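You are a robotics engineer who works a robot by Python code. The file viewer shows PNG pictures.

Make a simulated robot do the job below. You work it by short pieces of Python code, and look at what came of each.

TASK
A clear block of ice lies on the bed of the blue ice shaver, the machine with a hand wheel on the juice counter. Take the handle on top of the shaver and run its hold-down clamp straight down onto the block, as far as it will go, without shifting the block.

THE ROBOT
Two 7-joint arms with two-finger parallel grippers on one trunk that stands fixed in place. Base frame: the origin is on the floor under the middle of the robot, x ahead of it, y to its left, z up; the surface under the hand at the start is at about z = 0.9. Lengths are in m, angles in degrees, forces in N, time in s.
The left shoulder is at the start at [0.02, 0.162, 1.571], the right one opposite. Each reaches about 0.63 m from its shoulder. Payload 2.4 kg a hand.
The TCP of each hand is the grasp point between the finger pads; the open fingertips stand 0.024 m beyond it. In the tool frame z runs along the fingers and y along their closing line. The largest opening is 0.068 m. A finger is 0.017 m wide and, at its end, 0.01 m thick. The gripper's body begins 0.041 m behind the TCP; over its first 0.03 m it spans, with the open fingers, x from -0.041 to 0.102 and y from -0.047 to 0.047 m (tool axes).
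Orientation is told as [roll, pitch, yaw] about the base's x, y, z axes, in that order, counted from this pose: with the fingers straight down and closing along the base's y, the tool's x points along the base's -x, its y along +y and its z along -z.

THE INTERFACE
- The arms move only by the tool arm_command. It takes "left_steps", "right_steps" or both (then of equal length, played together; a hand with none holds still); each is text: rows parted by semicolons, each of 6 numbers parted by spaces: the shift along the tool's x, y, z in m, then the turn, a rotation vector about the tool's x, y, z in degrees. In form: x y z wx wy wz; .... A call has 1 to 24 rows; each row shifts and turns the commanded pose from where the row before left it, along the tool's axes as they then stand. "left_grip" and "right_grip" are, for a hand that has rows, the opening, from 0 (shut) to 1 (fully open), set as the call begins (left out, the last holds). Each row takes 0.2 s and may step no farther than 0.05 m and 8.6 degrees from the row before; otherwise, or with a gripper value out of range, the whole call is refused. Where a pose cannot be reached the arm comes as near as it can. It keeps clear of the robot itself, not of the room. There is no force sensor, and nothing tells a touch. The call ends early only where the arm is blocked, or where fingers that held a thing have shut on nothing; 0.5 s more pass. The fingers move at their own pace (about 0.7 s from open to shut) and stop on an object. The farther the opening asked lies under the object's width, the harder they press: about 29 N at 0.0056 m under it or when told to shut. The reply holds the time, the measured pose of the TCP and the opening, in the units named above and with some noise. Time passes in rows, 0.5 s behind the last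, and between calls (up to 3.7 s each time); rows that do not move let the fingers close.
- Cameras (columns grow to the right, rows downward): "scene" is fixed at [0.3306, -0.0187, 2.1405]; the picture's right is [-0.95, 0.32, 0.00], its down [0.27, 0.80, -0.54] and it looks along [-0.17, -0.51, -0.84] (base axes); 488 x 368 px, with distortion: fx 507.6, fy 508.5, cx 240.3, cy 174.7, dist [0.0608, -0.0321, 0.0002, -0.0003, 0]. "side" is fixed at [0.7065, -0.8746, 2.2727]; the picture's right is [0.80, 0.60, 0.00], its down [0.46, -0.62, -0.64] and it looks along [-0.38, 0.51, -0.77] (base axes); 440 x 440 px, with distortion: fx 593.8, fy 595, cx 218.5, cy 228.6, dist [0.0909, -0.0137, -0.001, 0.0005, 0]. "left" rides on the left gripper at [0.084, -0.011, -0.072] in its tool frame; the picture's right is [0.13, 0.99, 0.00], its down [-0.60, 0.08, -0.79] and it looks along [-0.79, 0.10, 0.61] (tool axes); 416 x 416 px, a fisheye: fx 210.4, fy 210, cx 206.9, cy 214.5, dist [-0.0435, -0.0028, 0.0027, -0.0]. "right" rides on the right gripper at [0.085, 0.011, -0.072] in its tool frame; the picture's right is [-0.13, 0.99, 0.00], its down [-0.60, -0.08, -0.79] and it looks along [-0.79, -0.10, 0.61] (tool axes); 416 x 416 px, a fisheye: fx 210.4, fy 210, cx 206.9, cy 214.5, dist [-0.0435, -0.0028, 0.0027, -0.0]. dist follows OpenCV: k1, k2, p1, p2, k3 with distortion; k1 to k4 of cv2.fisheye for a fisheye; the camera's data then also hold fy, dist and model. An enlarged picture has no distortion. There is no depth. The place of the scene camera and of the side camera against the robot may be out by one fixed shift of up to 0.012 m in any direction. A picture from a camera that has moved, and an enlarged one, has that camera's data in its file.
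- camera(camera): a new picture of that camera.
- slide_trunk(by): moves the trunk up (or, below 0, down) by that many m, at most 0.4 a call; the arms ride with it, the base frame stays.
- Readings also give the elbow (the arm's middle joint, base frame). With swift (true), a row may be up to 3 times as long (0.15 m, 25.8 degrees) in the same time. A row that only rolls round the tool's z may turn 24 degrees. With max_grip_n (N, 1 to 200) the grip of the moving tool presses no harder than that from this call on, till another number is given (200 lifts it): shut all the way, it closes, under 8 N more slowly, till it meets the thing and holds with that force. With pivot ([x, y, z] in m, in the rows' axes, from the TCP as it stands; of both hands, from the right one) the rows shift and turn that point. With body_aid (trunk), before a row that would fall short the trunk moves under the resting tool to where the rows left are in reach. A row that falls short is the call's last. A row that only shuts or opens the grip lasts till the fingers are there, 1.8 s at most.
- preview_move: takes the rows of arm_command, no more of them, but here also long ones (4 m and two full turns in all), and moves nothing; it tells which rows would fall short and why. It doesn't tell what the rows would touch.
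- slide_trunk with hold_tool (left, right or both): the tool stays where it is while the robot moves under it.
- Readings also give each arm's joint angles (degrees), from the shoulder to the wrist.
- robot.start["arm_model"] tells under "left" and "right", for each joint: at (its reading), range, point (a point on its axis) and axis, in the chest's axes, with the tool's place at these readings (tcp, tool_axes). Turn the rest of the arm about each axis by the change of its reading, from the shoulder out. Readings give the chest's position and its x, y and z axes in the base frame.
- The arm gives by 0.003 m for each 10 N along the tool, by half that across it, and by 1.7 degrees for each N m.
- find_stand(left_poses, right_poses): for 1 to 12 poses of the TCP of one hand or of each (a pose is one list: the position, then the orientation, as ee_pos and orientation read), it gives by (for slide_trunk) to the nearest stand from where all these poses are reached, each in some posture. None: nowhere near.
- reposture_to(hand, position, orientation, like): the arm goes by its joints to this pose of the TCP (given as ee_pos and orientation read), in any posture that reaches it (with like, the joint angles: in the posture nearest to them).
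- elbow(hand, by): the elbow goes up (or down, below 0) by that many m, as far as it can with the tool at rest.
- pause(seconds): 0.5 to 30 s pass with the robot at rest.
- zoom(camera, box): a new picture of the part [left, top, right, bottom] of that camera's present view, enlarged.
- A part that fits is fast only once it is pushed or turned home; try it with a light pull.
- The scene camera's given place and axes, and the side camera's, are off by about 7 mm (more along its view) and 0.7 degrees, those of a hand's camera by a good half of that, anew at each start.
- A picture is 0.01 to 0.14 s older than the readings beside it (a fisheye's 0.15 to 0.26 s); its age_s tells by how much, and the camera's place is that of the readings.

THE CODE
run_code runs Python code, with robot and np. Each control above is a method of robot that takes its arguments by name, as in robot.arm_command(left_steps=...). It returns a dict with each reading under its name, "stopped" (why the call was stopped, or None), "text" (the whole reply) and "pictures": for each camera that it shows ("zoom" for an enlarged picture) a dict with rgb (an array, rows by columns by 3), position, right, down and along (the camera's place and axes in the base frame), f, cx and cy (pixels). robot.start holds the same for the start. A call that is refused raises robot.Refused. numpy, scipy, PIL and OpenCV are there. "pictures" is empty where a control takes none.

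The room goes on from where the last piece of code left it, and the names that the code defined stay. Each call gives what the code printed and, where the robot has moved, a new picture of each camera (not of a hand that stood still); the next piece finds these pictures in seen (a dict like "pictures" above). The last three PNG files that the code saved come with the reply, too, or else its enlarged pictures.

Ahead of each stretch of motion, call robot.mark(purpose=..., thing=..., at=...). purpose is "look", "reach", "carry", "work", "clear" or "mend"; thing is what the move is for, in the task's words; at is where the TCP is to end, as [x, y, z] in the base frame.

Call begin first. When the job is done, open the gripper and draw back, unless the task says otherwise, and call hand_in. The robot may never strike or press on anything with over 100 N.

Request:
begin()

```text
The code runs in /workdir/runs/start0.
clock: 0.0
left_ee_pos: [0.2761, -0.0377, 1.6043]
left_orientation: [0.0, 0.0, 0.0]
left_finger_gap: 0.0678
left_joint angles: [126.5, 8.9, -87.0, 84.6, -54.5, 100.8, -99.8]
left_elbow: [0.215, 0.1723, 1.713]
right_ee_pos: [0.2106, -0.2512, 1.5487]
right_orientation: [0.0, 0.1, -0.1]
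right_finger_gap: 0.0681
right_joint angles: [5.8, 111.4, 23.3, 127.3, -55.1, 98.2, -136.6]
right_elbow: [0.0342, -0.3788, 1.6723]
trunk travel left (down, up): [-0.784, 0.066]
chest position: [0.0058, -0.0033, 1.5697]
chest axes: [[1.0, -0.0002, -0.0036], [0.0002, 1.0, 0.002], [0.0036, -0.002, 1.0]]
at 0 s; pictures: scene, right, left, side
```

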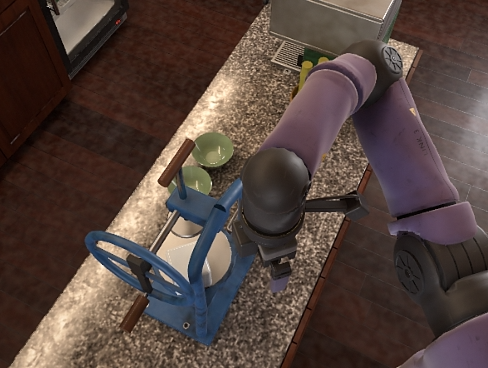

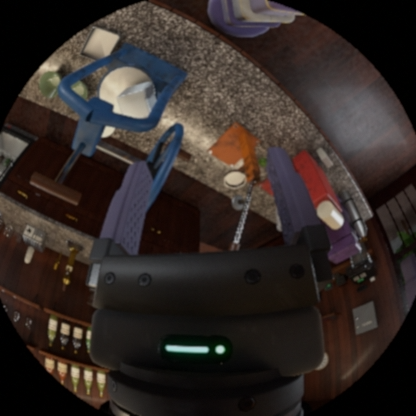

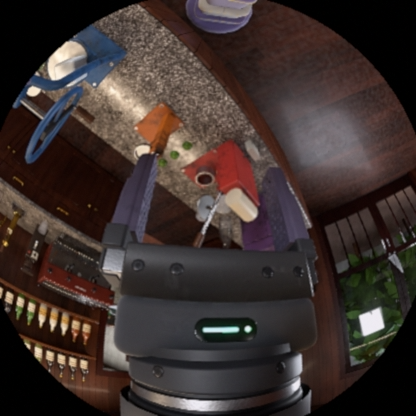

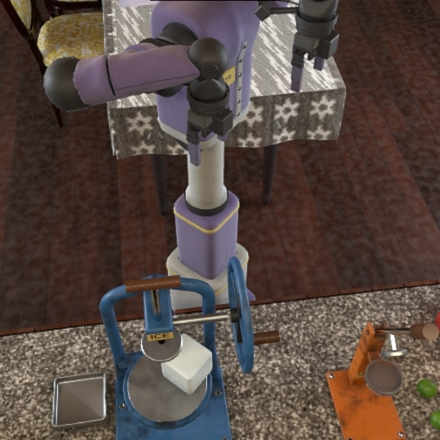

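```python
from PIL import Image
import json
z1=robot.zoom(camera="scene",box=[70,120,270,360])
z2=robot.zoom(camera="side",box=[85,240,285,440])
z3=robot.zoom(camera="right",box=[20,30,200,210])
for n,z in (("a",z1),("b",z2),("c",z3)):
    p=z["pictures"]["zoom"]
    print({k:(v if k!='rgb' else v.shape) for k,v in p.items()})
    Image.fromarray(p["rgb"]).save(n+".png")
print(robot.start["arm_model"])
print(robot.start.keys())
```

```text
{'position': array([ 0.3306, -0.0187,  2.1405]), 'right': array([-0.9474,  0.3199,  0.    ]), 'down': array([ 0.2697,  0.7985, -0.5382]), 'along': array([-0.1722, -0.5099, -0.8428]), 'f': 794.0, 'cx': 353.0, 'cy': 85.3, 'age_s': 0.03, 'rgb': (372, 488, 3)}
{'position': array([ 0.7065, -0.8746,  2.2727]), 'right': array([0.8015, 0.598 , 0.    ]), 'down': array([ 0.4604, -0.617 , -0.6383]), 'along': array([-0.3817,  0.5116, -0.7698]), 'f': 1311.1, 'cx': 293.4, 'cy': -23.1, 'age_s': 0.036, 'rgb': (440, 440, 3)}
{'position': array([ 0.1263, -0.2383,  1.621 ]), 'right': array([0.1298, 0.9915, 0.0013]), 'down': array([ 0.6034, -0.0801,  0.7934]), 'along': array([ 0.7868, -0.1023, -0.6087]), 'f': 195.9, 'cx': 420.0, 'cy': 420.0, 'age_s': 0.236, 'rgb': (416, 416, 3)}
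{'left': {'at': [126.49, 8.89, -87.02, 84.57, -54.51, 100.76, -99.83], 'range': [[-66.0, 170.0], [-23.0, 147.0], [-147.0, 147.0], [2.0, 144.0], [-164.0, 164.0], [-115.0, 115.0], [-172.0, 172.0]], 'point': [[0.0151, 0.1043, 0.0001], [0.0151, 0.1654, 0.0], [0.072, 0.1766, 0.0423], [0.2071, 0.1768, 0.1446], [0.2394, 0.115, 0.1731], [0.2645, -0.0302, 0.2018], [0.2648, -0.0304, 0.1468]], 'axis': [[0.0, -1.0, 0.002], [-0.5971, 0.0016, 0.8021], [-0.7925, -0.1558, -0.5896], [0.6028, -0.053, -0.7962], [-0.1673, 0.9672, -0.1911], [0.9852, 0.1715, 0.0052], [-0.0059, 0.0036, 1.0]], 'slides': [False, False, False, False, False, False, False], 'tcp': [0.2655, -0.0308, 0.0358], 'tool_axes': [[-1.0, -0.0008, -0.0059], [-0.0008, 1.0, -0.0036], [0.0059, -0.0036, -1.0]]}, 'right': {'at': [5.78, 111.44, 23.34, 127.35, -55.15, 98.25, -136.6], 'range': [[-66.0, 170.0], [-23.0, 147.0], [-147.0, 147.0], [2.0, 144.0], [-164.0, 164.0], [-115.0, 115.0], [-172.0, 172.0]], 'point': [[0.0151, -0.0979, 0.0005], [0.0151, -0.1591, 0.0006], [0.0124, -0.2258, 0.0269], [0.0289, -0.3777, 0.1002], [0.0928, -0.3467, 0.1254], [0.2007, -0.2446, 0.1472], [0.201, -0.2448, 0.0922]], 'axis': [[0.0, -1.0, 0.002], [-0.9946, -0.0002, -0.1038], [-0.0379, -0.9301, 0.3654], [-0.4827, 0.3373, 0.8083], [0.7186, 0.6801, 0.1453], [-0.6867, 0.7269, -0.0064], [0.0058, -0.0033, -1.0]], 'slides': [False, False, False, False, False, False, False], 'tcp': [0.2017, -0.2452, -0.0188], 'tool_axes': [[-1.0, 0.0005, -0.0058], [0.0005, 1.0, -0.0033], [0.0058, -0.0033, -1.0]]}}
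dict_keys(['stopped', 'text', 'clock', 'left_ee_pos', 'left_orientation', 'left_finger_gap', 'left_joint angles', 'left_elbow', 'right_ee_pos', 'right_orientation', 'right_finger_gap', 'right_joint angles', 'right_elbow', 'trunk travel left (down, up)', 'chest position', 'chest axes', 'pictures', 'arm_model'])
at 0 s; pictures: a.png, b.png, c.png
```

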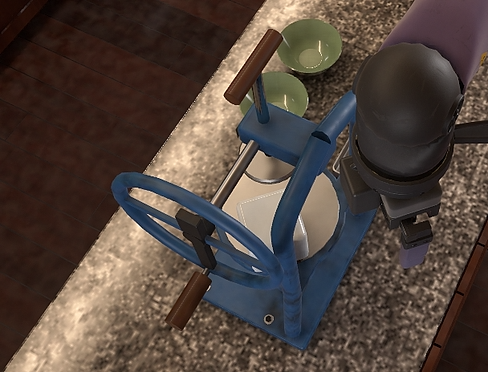

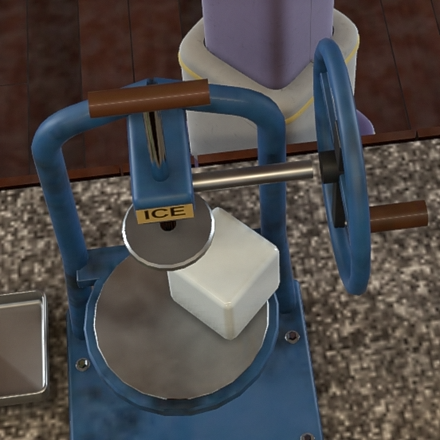

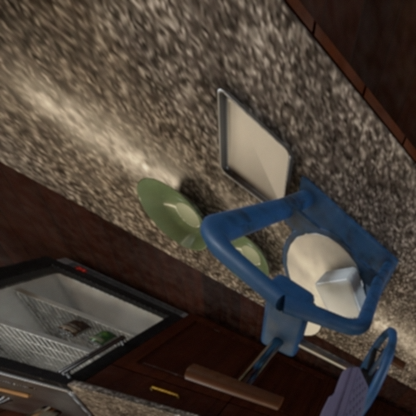

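```python
Z={}
Z['s']=robot.zoom(camera="scene",box=[135,125,235,225])["pictures"]["zoom"]
Z['d']=robot.zoom(camera="side",box=[110,265,210,365])["pictures"]["zoom"]
Z['r']=robot.zoom(camera="right",box=[20,110,130,220])["pictures"]["zoom"]
for n,p in Z.items():
    print({k:(v if k!='rgb' else v.shape) for k,v in p.items()})
    im=Image.fromarray(p["rgb"]);im.resize((im.width*2,im.height*2),Image.LANCZOS).save(n+".png")
print(robot.start['pictures'].keys())
for n,p in robot.start['pictures'].items(): print(n,{k:(v if k!='rgb' else v.shape) for k,v in p.items()})
```

```text
{'position': array([ 0.3306, -0.0187,  2.1405]), 'right': array([-0.9474,  0.3199,  0.    ]), 'down': array([ 0.2697,  0.7985, -0.5382]), 'along': array([-0.1722, -0.5099, -0.8428]), 'f': 1894.2, 'cx': 449.8, 'cy': 185.1, 'age_s': 0.03, 'rgb': (372, 488, 3)}
{'position': array([ 0.7065, -0.8746,  2.2727]), 'right': array([0.8015, 0.598 , 0.    ]), 'down': array([ 0.4604, -0.617 , -0.6383]), 'along': array([-0.3817,  0.5116, -0.7698]), 'f': 2621.1, 'cx': 477.3, 'cy': -159.4, 'age_s': 0.036, 'rgb': (440, 440, 3)}
{'position': array([ 0.1263, -0.2383,  1.621 ]), 'right': array([0.1298, 0.9915, 0.0013]), 'down': array([ 0.6034, -0.0801,  0.7934]), 'along': array([ 0.7868, -0.1023, -0.6087]), 'f': 342.8, 'cx': 547.8, 'cy': 354.6, 'age_s': 0.236, 'rgb': (416, 416, 3)}
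dict_keys(['scene', 'right', 'left', 'side'])
scene {'position': array([ 0.3306, -0.0187,  2.1405]), 'right': array([-0.9474,  0.3199,  0.    ]), 'down': array([ 0.2697,  0.7985, -0.5382]), 'along': array([-0.1722, -0.5099, -0.8428]), 'f': 507.6, 'cx': 240.3, 'cy': 174.7, 'fy': 508.5, 'dist': array([ 0.0608, -0.0321,  0.0002, -0.0003,  0.    ]), 'model': 'radial', 'age_s': 0.03, 'rgb': (368, 488, 3)}
right {'position': array([ 0.1263, -0.2383,  1.621 ]), 'right': array([0.1298, 0.9915, 0.0013]), 'down': array([ 0.6034, -0.0801,  0.7934]), 'along': array([ 0.7868, -0.1023, -0.6087]), 'f': 210.4, 'cx': 206.9, 'cy': 214.5, 'fy': 210.0, 'dist': array([-0.0435, -0.0028,  0.0027, -0.    ]), 'model': 'fisheye', 'age_s': 0.236, 'rgb': (416, 416, 3)}
left {'position': array([ 0.1907, -0.048 ,  1.6766]), 'right': array([-1.281e-01,  9.917e-01,  5.000e-04]), 'down': array([0.6049, 0.0777, 0.7925]), 'along': array([ 0.7859,  0.1018, -0.6099]), 'f': 210.4, 'cx': 206.9, 'cy': 214.5, 'fy': 210.0, 'dist': array([-0.0435, -0.0028,  0.0027, -0.    ]), 'model': 'fisheye', 'age_s': 0.164, 'rgb': (416, 416, 3)}
side {'position': array([ 0.7065, -0.8746,  2.2727]), 'right': array([0.8015, 0.598 , 0.    ]), 'down': array([ 0.4604, -0.617 , -0.6383]), 'along': array([-0.3817,  0.5116, -0.7698]), 'f': 593.8, 'cx': 218.5, 'cy': 228.6, 'fy': 595.0, 'dist': array([ 0.0909, -0.0137, -0.001 ,  0.0005,  0.    ]), 'model': 'radial', 'age_s': 0.036, 'rgb': (440, 440, 3)}
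at 0 s; pictures: s.png, d.png, r.png
```

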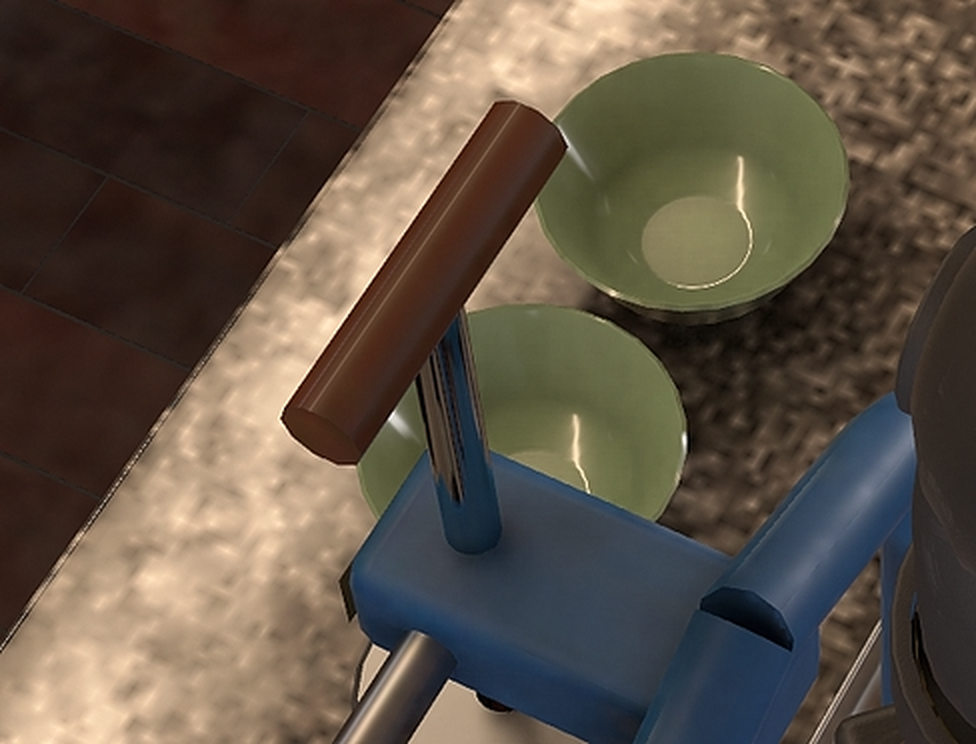

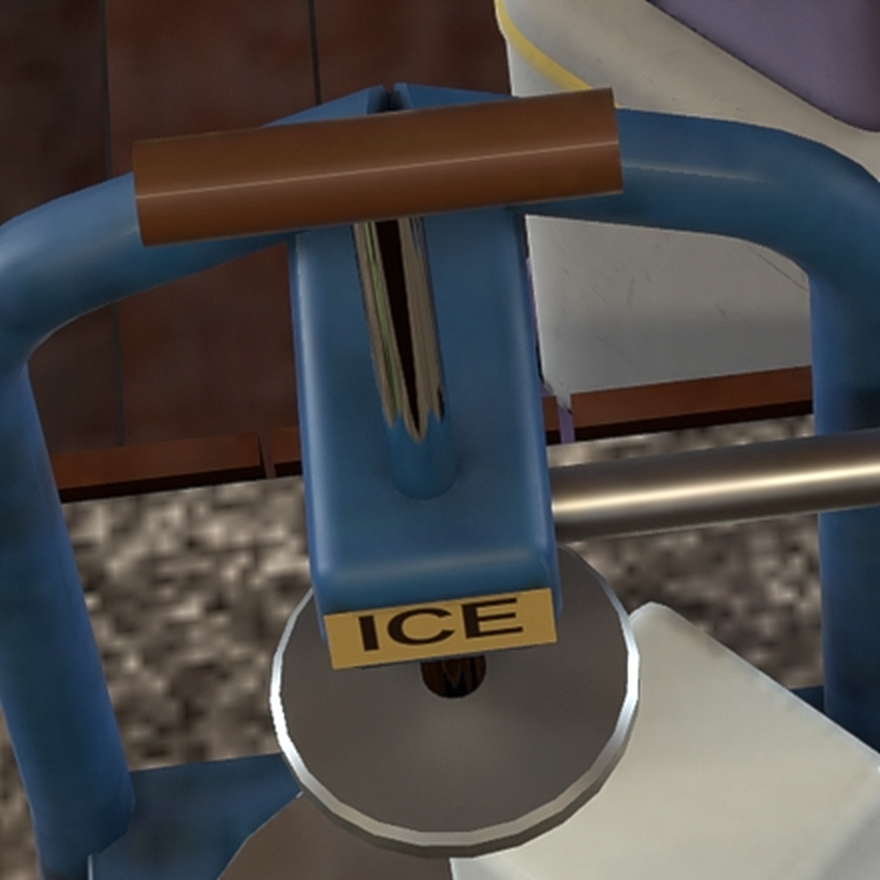

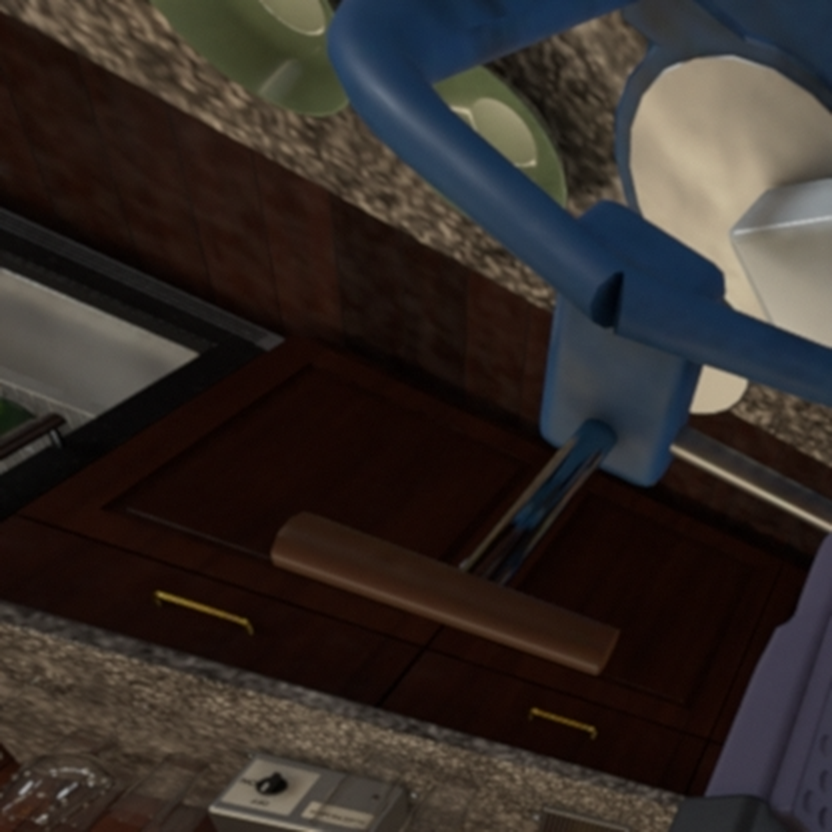

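```python
import cv2
def ray(p,u,v,s=1):
    u=(u+0.5)/s-0.5; v=(v+0.5)/s-0.5
    if p.get('dist') is not None and p.get('model'):
        K=np.array([[p['f'],0,p['cx']],[0,p.get('fy',p['f']),p['cy']],[0,0,1]],float)
        pt=np.array([[[u,v]]],float)
        if p['model']=='fisheye': x,y=cv2.fisheye.undistortPoints(pt,K,np.array(p['dist'],float))[0,0]
        else: x,y=cv2.undistortPoints(pt,K,np.array(p['dist'],float))[0,0]
    else:
        x=(u-p['cx'])/p['f']; y=(v-p['cy'])/p['f']
    d=x*np.array(p['right'])+y*np.array(p['down'])+np.array(p['along'])
    return np.array(p['position']),d/np.linalg.norm(d)
def tri(rs):
    A=np.zeros((3,3));b=np.zeros(3)
    for o,d in rs:
        M=np.eye(3)-np.outer(d,d);A+=M;b+=M@o
    x=np.linalg.solve(A,b)
    return x,[round(float(np.linalg.norm(np.cross(x-o,d))),4) for o,d in rs]
def proj(p,X,s=1):
    X=np.atleast_2d(X)-np.array(p['position'])
    c=np.stack([X@np.array(p['right']),X@np.array(p['down']),X@np.array(p['along'])],1)
    if p.get('model'):
        K=np.array([[p['f'],0,p['cx']],[0,p.get('fy',p['f']),p['cy']],[0,0,1]],float)
        if p['model']=='fisheye': uv=cv2.fisheye.projectPoints(c[None],np.zeros(3),np.zeros(3),K,np.array(p['dist'],float))[0][0]
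        else: uv=cv2.projectPoints(c,np.zeros(3),np.zeros(3),K,np.array(p['dist'],float))[0][:,0]
    else:
        uv=c[:,:2]/c[:,2:]*p['f']+[p['cx'],p['cy']]
    return (uv+0.5)*s-0.5
np.set_printoptions(precision=4,suppress=True)
pts={'A':((531,127),(139,194),(287,537)),'B':((320,434),(617,140),(610,652)),'rod':((473,535),(424,472),(598,435))}
R={}
for k,(a,b,c) in pts.items():
    rs=[ray(Z['s'],*a,2),ray(Z['d'],*b,2),ray(Z['r'],*c,2)]
    print(k,tri(rs),tri(rs[:2]),tri(rs[1:]),tri(rs[::2]))
    R[k]=tri(rs)[0]
print((R['A']+R['B'])/2,R['B']-R['A'],np.linalg.norm(R['B']-R['A']))
Z['s2']=robot.zoom(camera="scene",box=[145,200,245,300])["pictures"]["zoom"]
Z['d2']=robot.zoom(camera="side",box=[120,325,230,435])["pictures"]["zoom"]
Z['r2']=robot.zoom(camera="right",box=[85,55,175,145])["pictures"]["zoom"]
for n in ('s2','d2','r2'):
    im=Image.fromarray(Z[n]["rgb"]);im.resize((im.width*2,im.height*2),Image.LANCZOS).save(n+".png")
```

```text
A (array([ 0.2428, -0.5227,  1.4415]), [0.0079, 0.0065, 0.0084]) (array([ 0.2496, -0.5219,  1.4525]), [0.0019, 0.0019]) (array([ 0.2386, -0.5171,  1.4378]), [0.005, 0.005]) (array([ 0.2442, -0.5449,  1.4226]), [0.0, 0.0])
B (array([ 0.3089, -0.4586,  1.4404]), [0.0078, 0.0062, 0.0077]) (array([ 0.314 , -0.4586,  1.4523]), [0.0018, 0.0018]) (array([ 0.305 , -0.4529,  1.4367]), [0.0044, 0.0044]) (array([ 0.3129, -0.4736,  1.4252]), [0.003, 0.003])
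rod (array([ 0.2762, -0.4901,  1.3301]), [0.0075, 0.0054, 0.0077]) (array([ 0.2821, -0.4899,  1.3414]), [0.0012, 0.0012]) (array([ 0.2727, -0.486 ,  1.3266]), [0.0046, 0.0046]) (array([ 0.2796, -0.5099,  1.305 ]), [0.0019, 0.0019])
[ 0.2759 -0.4907  1.4409] [ 0.0661  0.0641 -0.0011] 0.09206718306639881
at 0 s; pictures: s2.png, d2.png, r2.png
```

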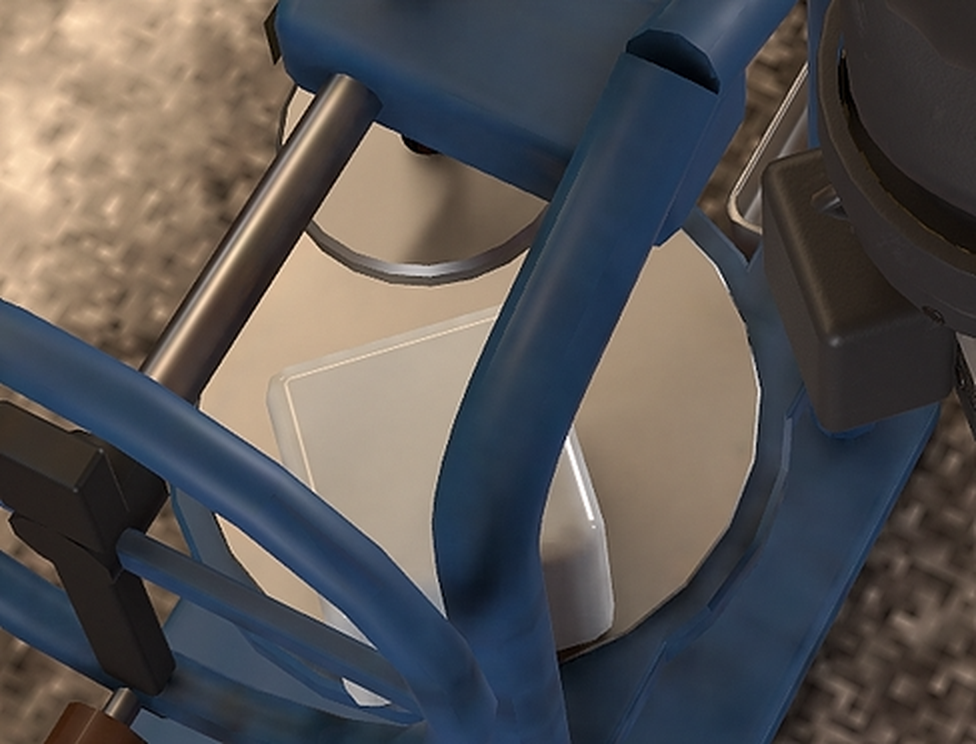

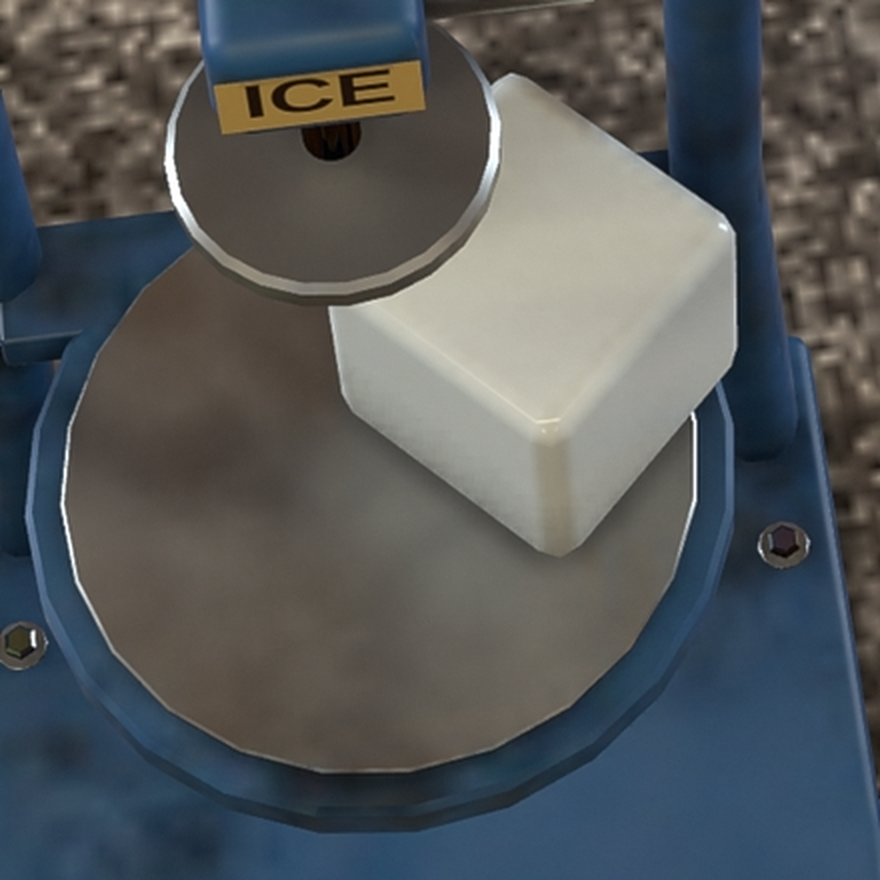

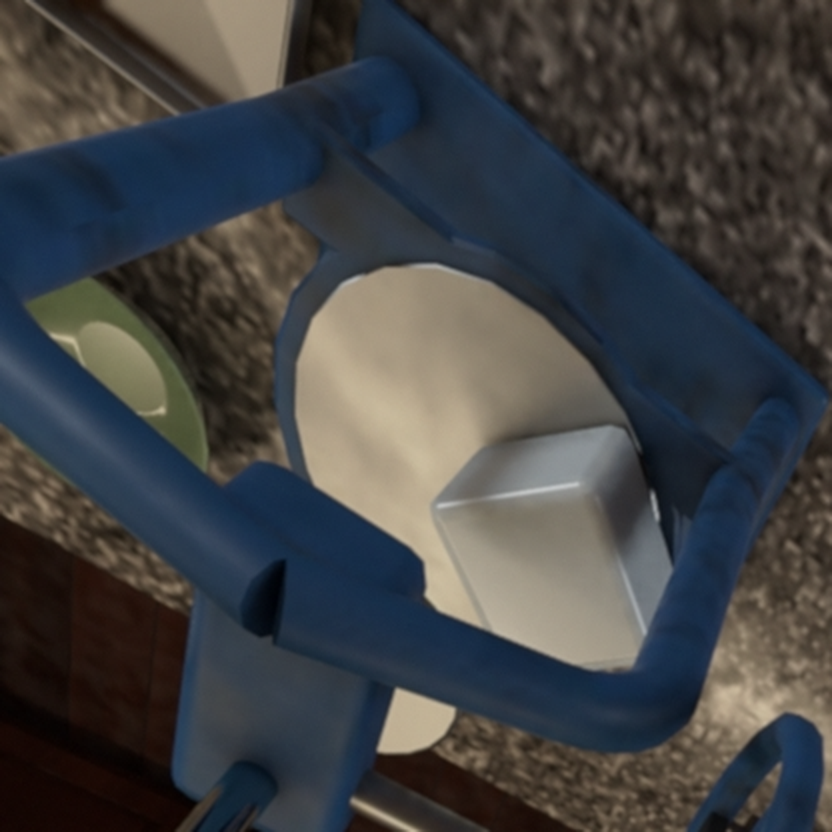

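```python
print('front top',tri([ray(Z['s2'],283,379,2),ray(Z['d2'],548,424,2)]))
print('far top',tri([ray(Z['s2'],595,527,2),ray(Z['d2'],511,78,2)]))
def onz(r,z):
    o,d=r; return o+d*(z-o[2])/d[2]
def onaxis(r,xy):
    return tri([r,(np.array([xy[0],xy[1],0]),np.array([0,0,1.]))])
ax=(0.282,-0.490)
print('disc',onaxis(ray(Z['d2'],333,150,2),ax))
print('bed',onaxis(ray(Z['d2'],380,485,2),ax))
Z['fs']=robot.zoom(camera="scene",box=[235,225,325,305])["pictures"]["zoom"]
Z['fd']=robot.zoom(camera="side",box=[165,90,250,175])["pictures"]["zoom"]
Z['fl']=robot.zoom(camera="side",box=[270,15,355,100])["pictures"]["zoom"]
from PIL import ImageDraw
def show(p,name,pts=(),s=2):
    im=Image.fromarray(p["rgb"]);im=im.resize((im.width*s,im.height*s),Image.LANCZOS)
    d=ImageDraw.Draw(im)
    if len(pts):
        for u,v in proj(p,np.array(pts),s): d.ellipse([u-3,v-3,u+3,v+3],outline=(255,0,0))
    im.save(name+'.png')
tips=[]
for h in('left','right'):
    c=np.array(robot.start[h+'_ee_pos'])
    tips+= [c+[0,s*0.034,-0.024] for s in(-1,1)]+[c]
for n in('fs','fd','fl'): show(Z[n],n,tips)
```

```text
front top (array([ 0.3361, -0.482 ,  1.1589]), [0.0019, 0.0019])
far top (array([ 0.2667, -0.4114,  1.1601]), [0.0024, 0.0024])
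disc (array([ 0.2823, -0.4896,  1.2505]), [0.0005, 0.0005])
bed (array([ 0.2821, -0.4899,  1.0666]), [0.0001, 0.0001])
at 0 s; pictures: fs.png, fd.png, fl.png
```

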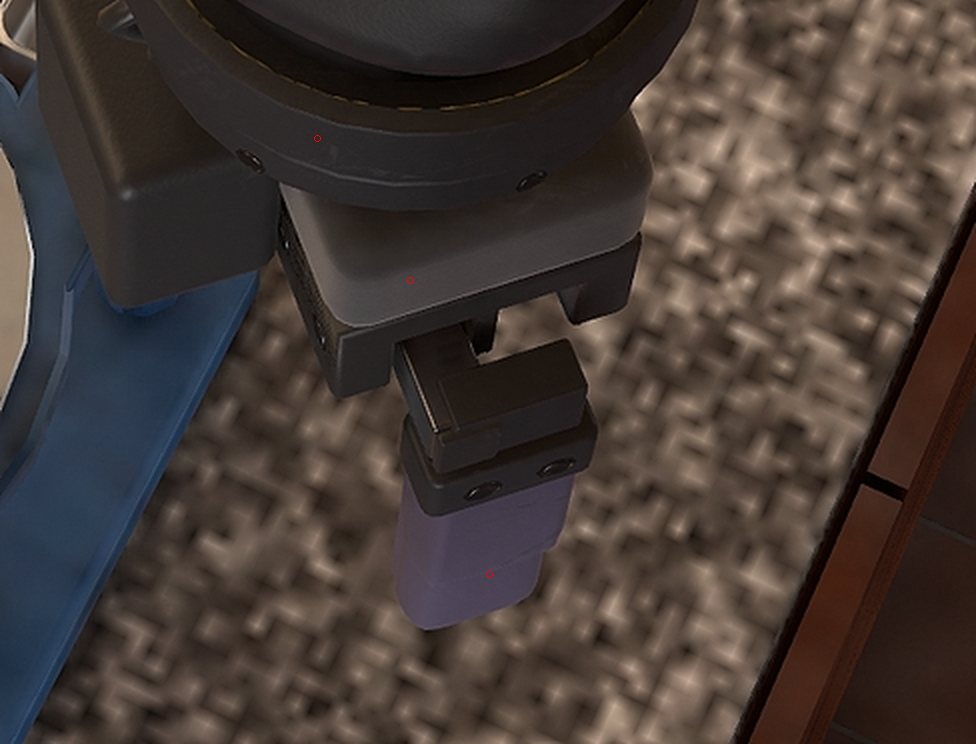

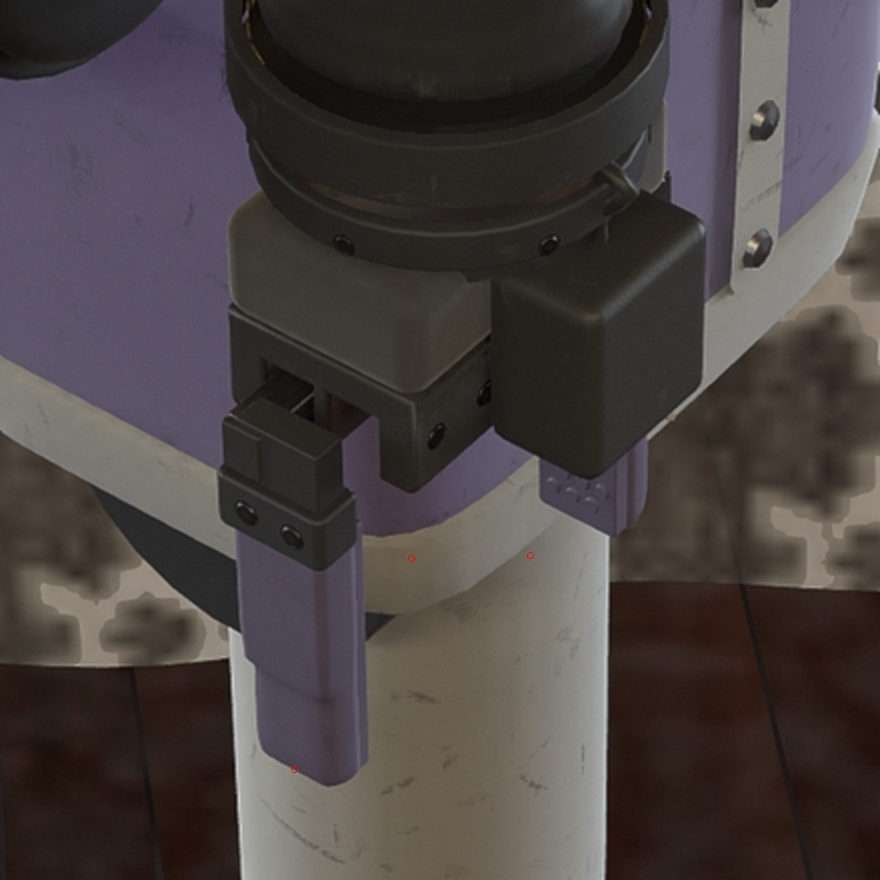

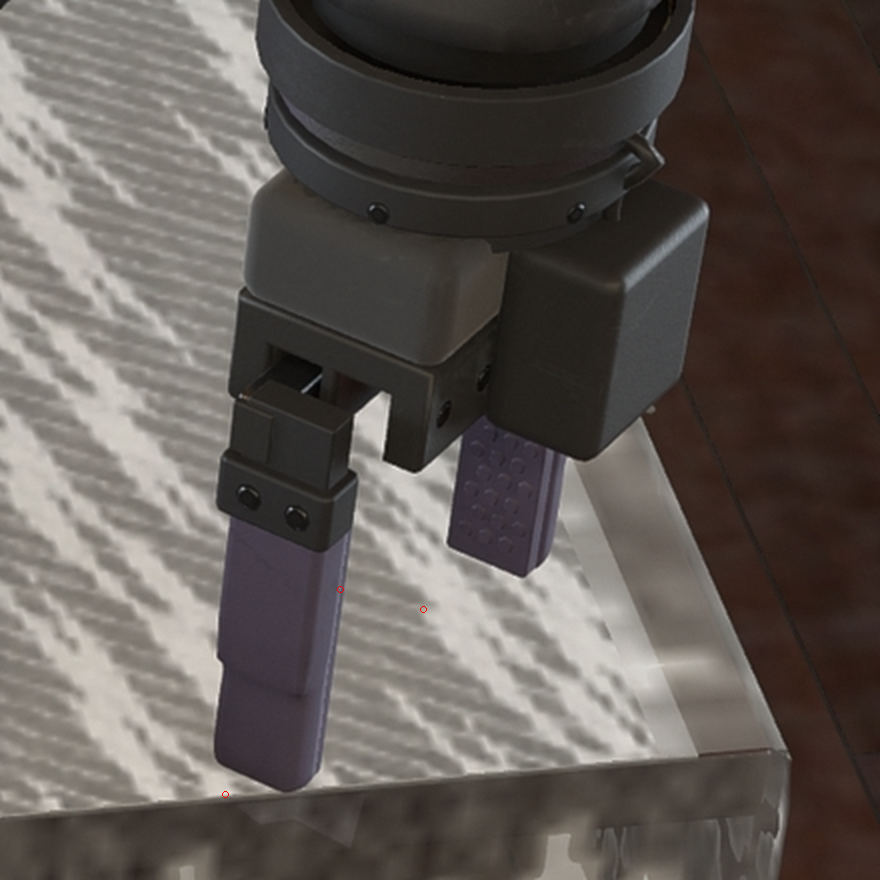

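```python
from scipy.optimize import least_squares
from scipy.spatial.transform import Rotation as Rot
Lp=np.array(robot.start['left_ee_pos']);Rp=np.array(robot.start['right_ee_pos'])
# obs: (camname, picture, uv(2x), point name or fixed)
obs=[('side',Z['fd'],(577,519),Rp+[0,.034,-.024]),('side',Z['fd'],(297,771),Rp+[0,-.043,-.024]),
('side',Z['fl'],(486,561),Lp+[0,.034,-.024]),('side',Z['fl'],(254,777),Lp+[0,-.043,-.024]),
('scene',Z['fs'],(475,615),Rp+[0,.043,-.024])]
for k,(a,b,c) in pts.items():
    obs+=[('scene',Z['s'],a,k),('side',Z['d'],b,k),('right',Z['r'],c,k)]
obs+=[('scene',Z['s2'],(283,379),'bf'),('side',Z['d2'],(548,424),'bf'),('scene',Z['s2'],(595,527),'bb'),('side',Z['d2'],(511,80),'bb'),('right',Z['r2'],(584,486),'bb')]
P0=dict(R);P0['bf']=np.array([.336,-.482,1.159]);P0['bb']=np.array([.2667,-.4114,1.16])
def corr(p,e,sh=0):
    q=dict(p);M=np.array([p['right'],p['down'],p['along']]).T
    q['position']=np.array(p['position'])+M@e[:3]+sh
    M2=M@Rot.from_rotvec(e[3:]).as_matrix()
    q['right'],q['down'],q['along']=M2.T
    return q
cams=['scene','side','right']
def fit(obs,P0):
    names=list(P0)
    def un(x):
        return {c:x[6*i:6*i+6] for i,c in enumerate(cams)},x[18:21],{n:x[21+3*i:24+3*i] for i,n in enumerate(names)}
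    def res(x):
        E,sh,P=un(x);r=[]
        for c,p,uv,k in obs:
            X=P[k] if isinstance(k,str) else k
            q=corr(p,E[c],sh if c!='right' else 0)
            o,d=ray(q,*uv,2)
            r+=list(np.cross(X-o,d)/0.001)
        for c in cams:
            s=0.6 if c=='right' else 1
            r+=list(E[c][:3]/(s*np.array([.004,.004,.007])))+list(E[c][3:]/(s*np.radians(.45)))
        r+=list(sh/0.006)
        r+=list(((P['A']+P['B'])/2-P['rod'])[:2]/0.0007)+[(P['A'][2]-P['B'][2])/0.0005,(P['bf'][2]-P['bb'][2])/0.001]
        return np.array(r)
    x0=np.concatenate([np.zeros(21)]+[P0[n] for n in names])
    s=least_squares(res,x0)
    cov=np.linalg.inv(s.jac.T@s.jac)
    return un(s.x),s.cost,un(np.sqrt(np.diag(cov)))[2]
(E,sh,P),cost,sd=fit(obs,P0)
print(E,sh,cost);print(P);print(sd)
H=(P['A']+P['B'])/2; v=P['B']-P['A'];print(H,np.degrees(np.arctan2(v[1],v[0])),np.linalg.norm(v))
def C(p,c): return corr(p,E[c],sh if c!='right' else 0)
print('disc',onaxis(ray(C(Z['d2'],'side'),333,150,2),H))
print('bed',onaxis(ray(C(Z['d2'],'side'),380,485,2),H))
# wheel
zs=z1['pictures']['zoom'];zd=z2['pictures']['zoom']
print('wheel hub',tri([ray(C(zs,'scene'),203,214),ray(C(zd,'side'),325,168)]))
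print('crank end',tri([ray(C(zs,'scene'),175,322),ray(C(zd,'side'),427,213)]))
print('arch top',tri([ray(C(Z['s'],'scene'),745,610,2),ray(C(Z['d'],'side'),390,100,2)]))
```

```text
{'scene': array([-0.0004, -0.0006,  0.005 , -0.0048,  0.0049, -0.0015]), 'side': array([ 0.    , -0.0007,  0.008 , -0.0027, -0.0056,  0.0004]), 'right': array([-0.0014,  0.002 ,  0.0049, -0.0024, -0.0008, -0.003 ])} [-0.0031  0.0008 -0.0059] 8.95392490833327
{'A': array([ 0.2409, -0.5216,  1.4385]), 'B': array([ 0.3059, -0.4575,  1.4384]), 'rod': array([ 0.2736, -0.4895,  1.328 ]), 'bf': array([ 0.3267, -0.4813,  1.1417]), 'bb': array([ 0.2568, -0.4105,  1.1417])}
{'A': array([0.0016, 0.0018, 0.0021]), 'B': array([0.0015, 0.0015, 0.0021]), 'rod': array([0.0015, 0.0016, 0.0026]), 'bf': array([0.002 , 0.0021, 0.004 ]), 'bb': array([0.0018, 0.0018, 0.004 ])}
[ 0.2734 -0.4896  1.4385] 44.63007312040141 0.0913476405875874
disc (array([ 0.2731, -0.4899,  1.2377]), [0.0005, 0.0005])
bed (array([ 0.2725, -0.4906,  1.0532]), [0.0013, 0.0013])
wheel hub (array([ 0.3707, -0.3994,  1.3165]), [0.0033, 0.0033])
crank end (array([ 0.4362, -0.329 ,  1.2098]), [0.0026, 0.0026])
arch top (array([ 0.2201, -0.4349,  1.3519]), [0.0006, 0.0006])
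at 0 s; pictures: none, as the robot has not moved
```

```python
R0=np.diag([-1.,1,-1])
def Rm(o): return Rot.from_euler('xyz',o,degrees=True).as_matrix()@R0
def rows(p0,R_0,poses):
    out=[];p=np.array(p0,float);Rc=R_0
    for q,Rq in poses:
        d=Rc.T@(np.array(q)-p);w=Rot.from_matrix(Rc.T@Rq).as_rotvec(degrees=True)
        out.append(' '.join('%.5f'%x for x in d)+' '+' '.join('%.3f'%x for x in w));p=np.array(q);Rc=Rq
    return '; '.join(out)
st=robot.start
p0=np.array(st['right_ee_pos']);o0=np.array(st['right_orientation'])
pre=np.array([H[0],H[1],1.497]);yaw=44.6
N=12;poses=[]
for i in range(1,N+1):
    t=i/N;s=t*t*(3-2*t)
    q=p0+(pre-p0)*s; q[2]=p0[2]+(pre[2]-p0[2])*s**2.5
    poses.append((q,Rm(o0*(1-s)+np.array([0,0,yaw])*s)))
app=rows(p0,Rm(o0),poses)
full=rows(p0,Rm(o0),poses+[([H[0],H[1],z],Rm([0,0,yaw])) for z in (1.452,1.42,1.39,1.35)])
print(robot.preview_move(right_steps=full)['text'])
```

```text
right hand would fall short: row 6, 7, 8, 9, 10, 11, 12, 13, 14, 15, 16 (row 6: joint 6, 7 at its end (1 is at the shoulder); short by 0.031 m and 6.0 degrees; another posture of the arm reaches the last pose; with body_aid the robot looks for a place from which the rows are in reach)
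at 0 s; pictures: scene, side
```

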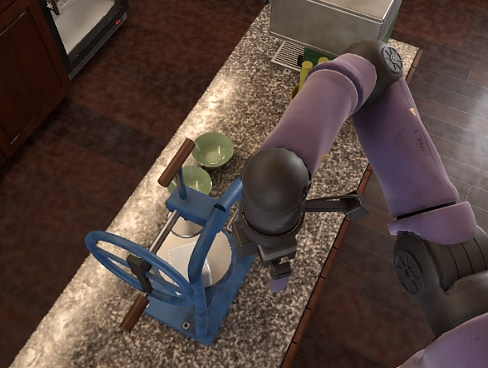

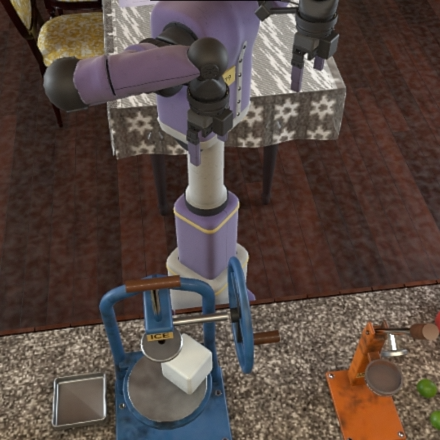

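```python
am=st['arm_model']['right'];cp=np.array(st['chest position']);ca=np.array(st['chest axes']).T
def fk(q):
    T=np.eye(4);el=None
    for i in range(7):
        a=np.array(am['axis'][i]);a/=np.linalg.norm(a);pt=np.array(am['point'][i])
        if i==3: el=T[:3,:3]@pt+T[:3,3]
        Ri=Rot.from_rotvec(a*np.radians(q[i]-am['at'][i])).as_matrix()
        Ti=np.eye(4);Ti[:3,:3]=Ri;Ti[:3,3]=pt-Ri@pt;T=T@Ti
    return cp+ca@(T[:3,:3]@am['tcp']+T[:3,3]),ca@T[:3,:3]@np.array(am['tool_axes']).T,cp+ca@el
rg=np.array(am['range'])
def ik(p,Rt,q0):
    def r(q):
        a,b,_=fk(q);return np.r_[(a-p)*1000,Rot.from_matrix(b.T@Rt).as_rotvec(degrees=True)*3,(q-q0)*0.02]
    s=least_squares(r,np.clip(q0,rg[:,0]+1,rg[:,1]-1),bounds=(rg[:,0],rg[:,1]));return s.x,np.abs(s.fun[:6]).max()
q0=np.array(am['at'])
for yw in(44.6,-135.4):
    for z in(1.497,1.452,1.35):
        qq=q0.copy();qq[6]-=yw
        q,e=ik(np.array([H[0],H[1],z]),Rm([0,0,yw]),qq);print(yw,z,q.round(0),round(e,2),fk(q)[2])
yaw=-135.4
N=22;poses=[]
def prof(t,a=0.2):
    v=1/(1-a)
    return v*t*t/(2*a) if t<a else (1-v*(1-t)**2/(2*a) if t>1-a else v*(t-a/2))
for i in range(1,N+1):
    s=prof(i/N)
    q=p0+(pre-p0)*s; q[2]=p0[2]+(pre[2]-p0[2])*s**2.5
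    poses.append((q,Rm(o0*(1-s)+np.array([0,0,yaw])*s)))
app=rows(p0,Rm(o0),poses)
full=rows(p0,Rm(o0),poses+[([H[0],H[1],z],Rm([0,0,yaw])) for z in (1.452,1.35)])
print(robot.preview_move(right_steps=full)['text'])
Z['ws']=robot.zoom(camera="scene",box=[75,215,215,335])["pictures"]["zoom"]
Z['wd']=robot.zoom(camera="side",box=[160,250,290,380])["pictures"]["zoom"]
u=np.array([np.cos(np.radians(44.6)),np.sin(np.radians(44.6)),0]);w=np.array([-u[1],u[0],0])
cen=np.array([H[0],H[1],1.305])+0.14*u
ring=[cen+0.11*(np.cos(a)*w+np.sin(a)*np.array([0,0,1])) for a in np.linspace(0,2*np.pi,37)]
show(C(Z['ws'],'scene'),'ws',ring);show(C(Z['wd'],'side'),'wd',ring)
```

```text
44.6 1.497 [ -42.  147.  -50.   57. -164.  -75. -105.] 3.4 [ 0.1603 -0.3094  1.6997]
44.6 1.452 [ -45.  147.  -48.   65. -163.  -64. -106.] 0.05 [ 0.1673 -0.3088  1.6925]
44.6 1.35 [ -66.  146.  -45.   65. -143.  -54. -117.] 0.07 [ 0.1991 -0.3128  1.6289]
-135.4 1.497 [-22. 110.  16.  61. -70.  93. -67.] 0.03 [ 0.0787 -0.3839  1.6439]
-135.4 1.452 [-25. 106.  14.  65. -72.  86. -65.] 0.03 [ 0.0747 -0.3901  1.6259]
-135.4 1.35 [  25.   74.  -17.   65. -107.   92.  -64.] 0.04 [ 0.0742 -0.3907  1.5159]
every row is in reach
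at 0 s; pictures: scene, side, ws.png, wd.png
```

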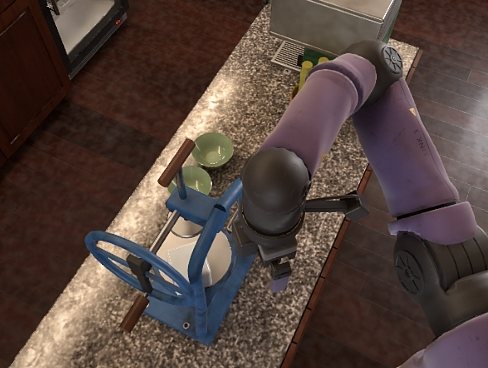

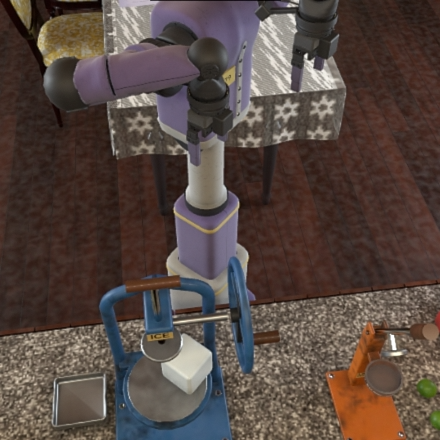

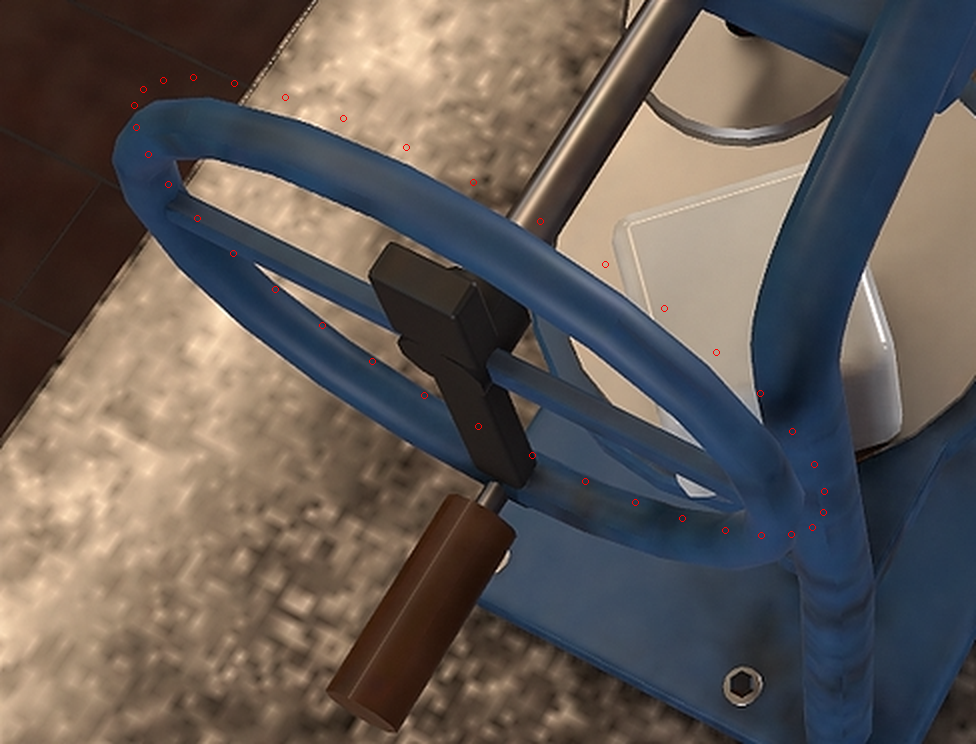

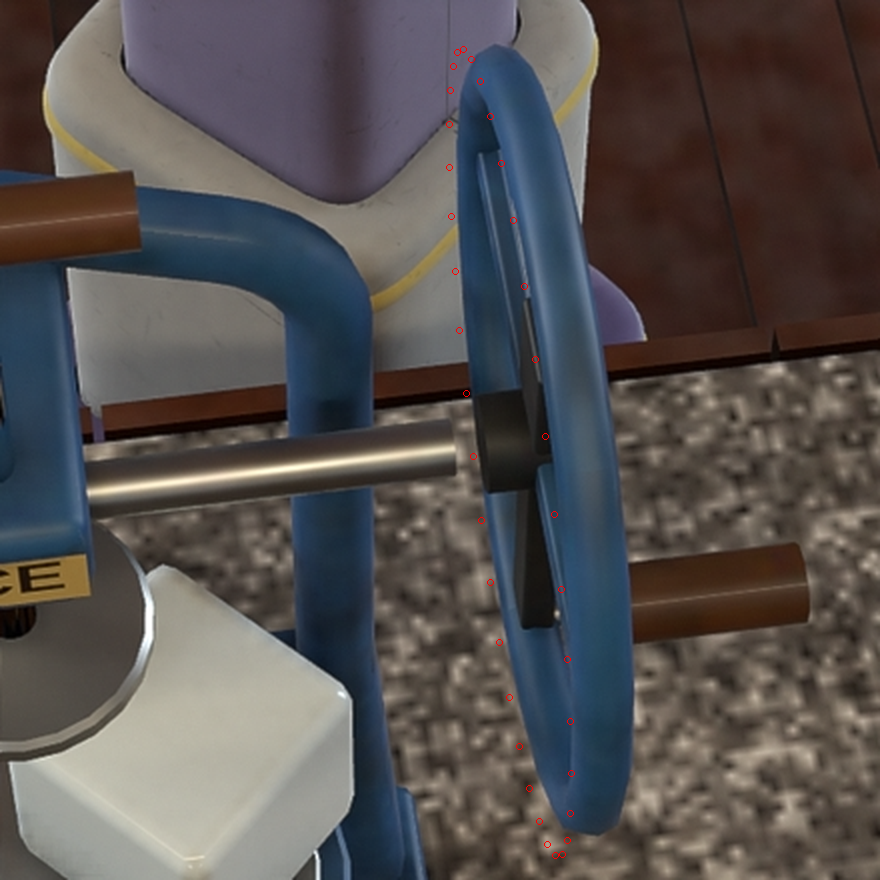

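```python
robot.mark(purpose="reach",thing="handle on top of the shaver",at=[float(x) for x in pre])
r=robot.arm_command(right_steps=app,right_grip=0.75)
print(r['text'])
```

```text
clock: 5.0
left_ee_pos: [0.2761, -0.0378, 1.6046]
left_orientation: [0.1, 0.1, 0.0]
left_finger_gap: 0.0678
left_joint angles: [126.6, 9.2, -86.9, 84.9, -54.4, 100.9, -99.8]
left_elbow: [0.2139, 0.1745, 1.7134]
right_ee_pos: [0.2759, -0.4902, 1.4978]
right_orientation: [0.0, 0.0, -135.2]
right_finger_gap: 0.051
right_joint angles: [-17.5, 116.4, 1.3, 62.7, -59.7, 86.6, -68.5]
right_elbow: [0.0765, -0.3768, 1.6626]
right joints allow a turn about the tool's z of: [270.0, -100.0]
trunk travel left (down, up): [-0.784, 0.066]
chest position: [0.0054, -0.0046, 1.5707]
chest axes: [[1.0, 0.0, -0.004], [0.0, 1.0, 0.0029], [0.004, -0.0029, 1.0]]
at 5 s; pictures: scene, right, side
```

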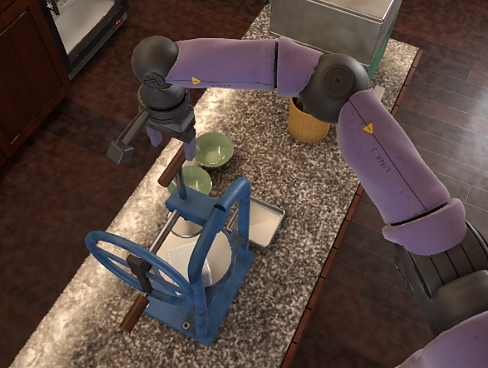

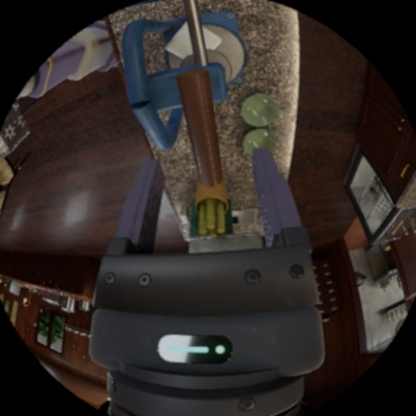

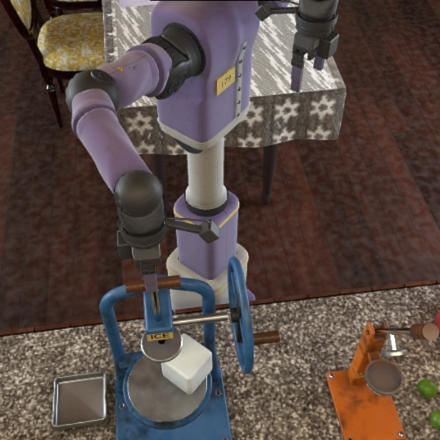

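```python
Z['r3']=robot.zoom(camera="right",box=[125,50,285,210])["pictures"]["zoom"]
Z['d3']=robot.zoom(camera="side",box=[110,240,200,330])["pictures"]["zoom"]
zz=robot.zoom(camera="scene",box=[125,110,230,195]);Z['s3']=zz["pictures"]["zoom"]
print(zz['text'])
pc=np.array(r['right_ee_pos']);Rc=Rm(r['right_orientation'])
g=r['right_finger_gap']/2
tp=[pc+Rc@np.array([a*0.0085,s*g,0.024]) for s in(-1,1) for a in (-1,1)]
hp=[P['A']+s*0.01*w for s in(-1,0,1)]+[P['B']+s*0.01*w for s in(-1,0,1)]
show(C(Z['r3'],'right'),'r3',tp+hp);show(C(Z['d3'],'side'),'d3',tp+hp);show(C(Z['s3'],'scene'),'s3',tp+hp)
```

```text
4.39 times; it has an f, cx and cy of its own
at 5 s; pictures: r3.png, d3.png, s3.png
```

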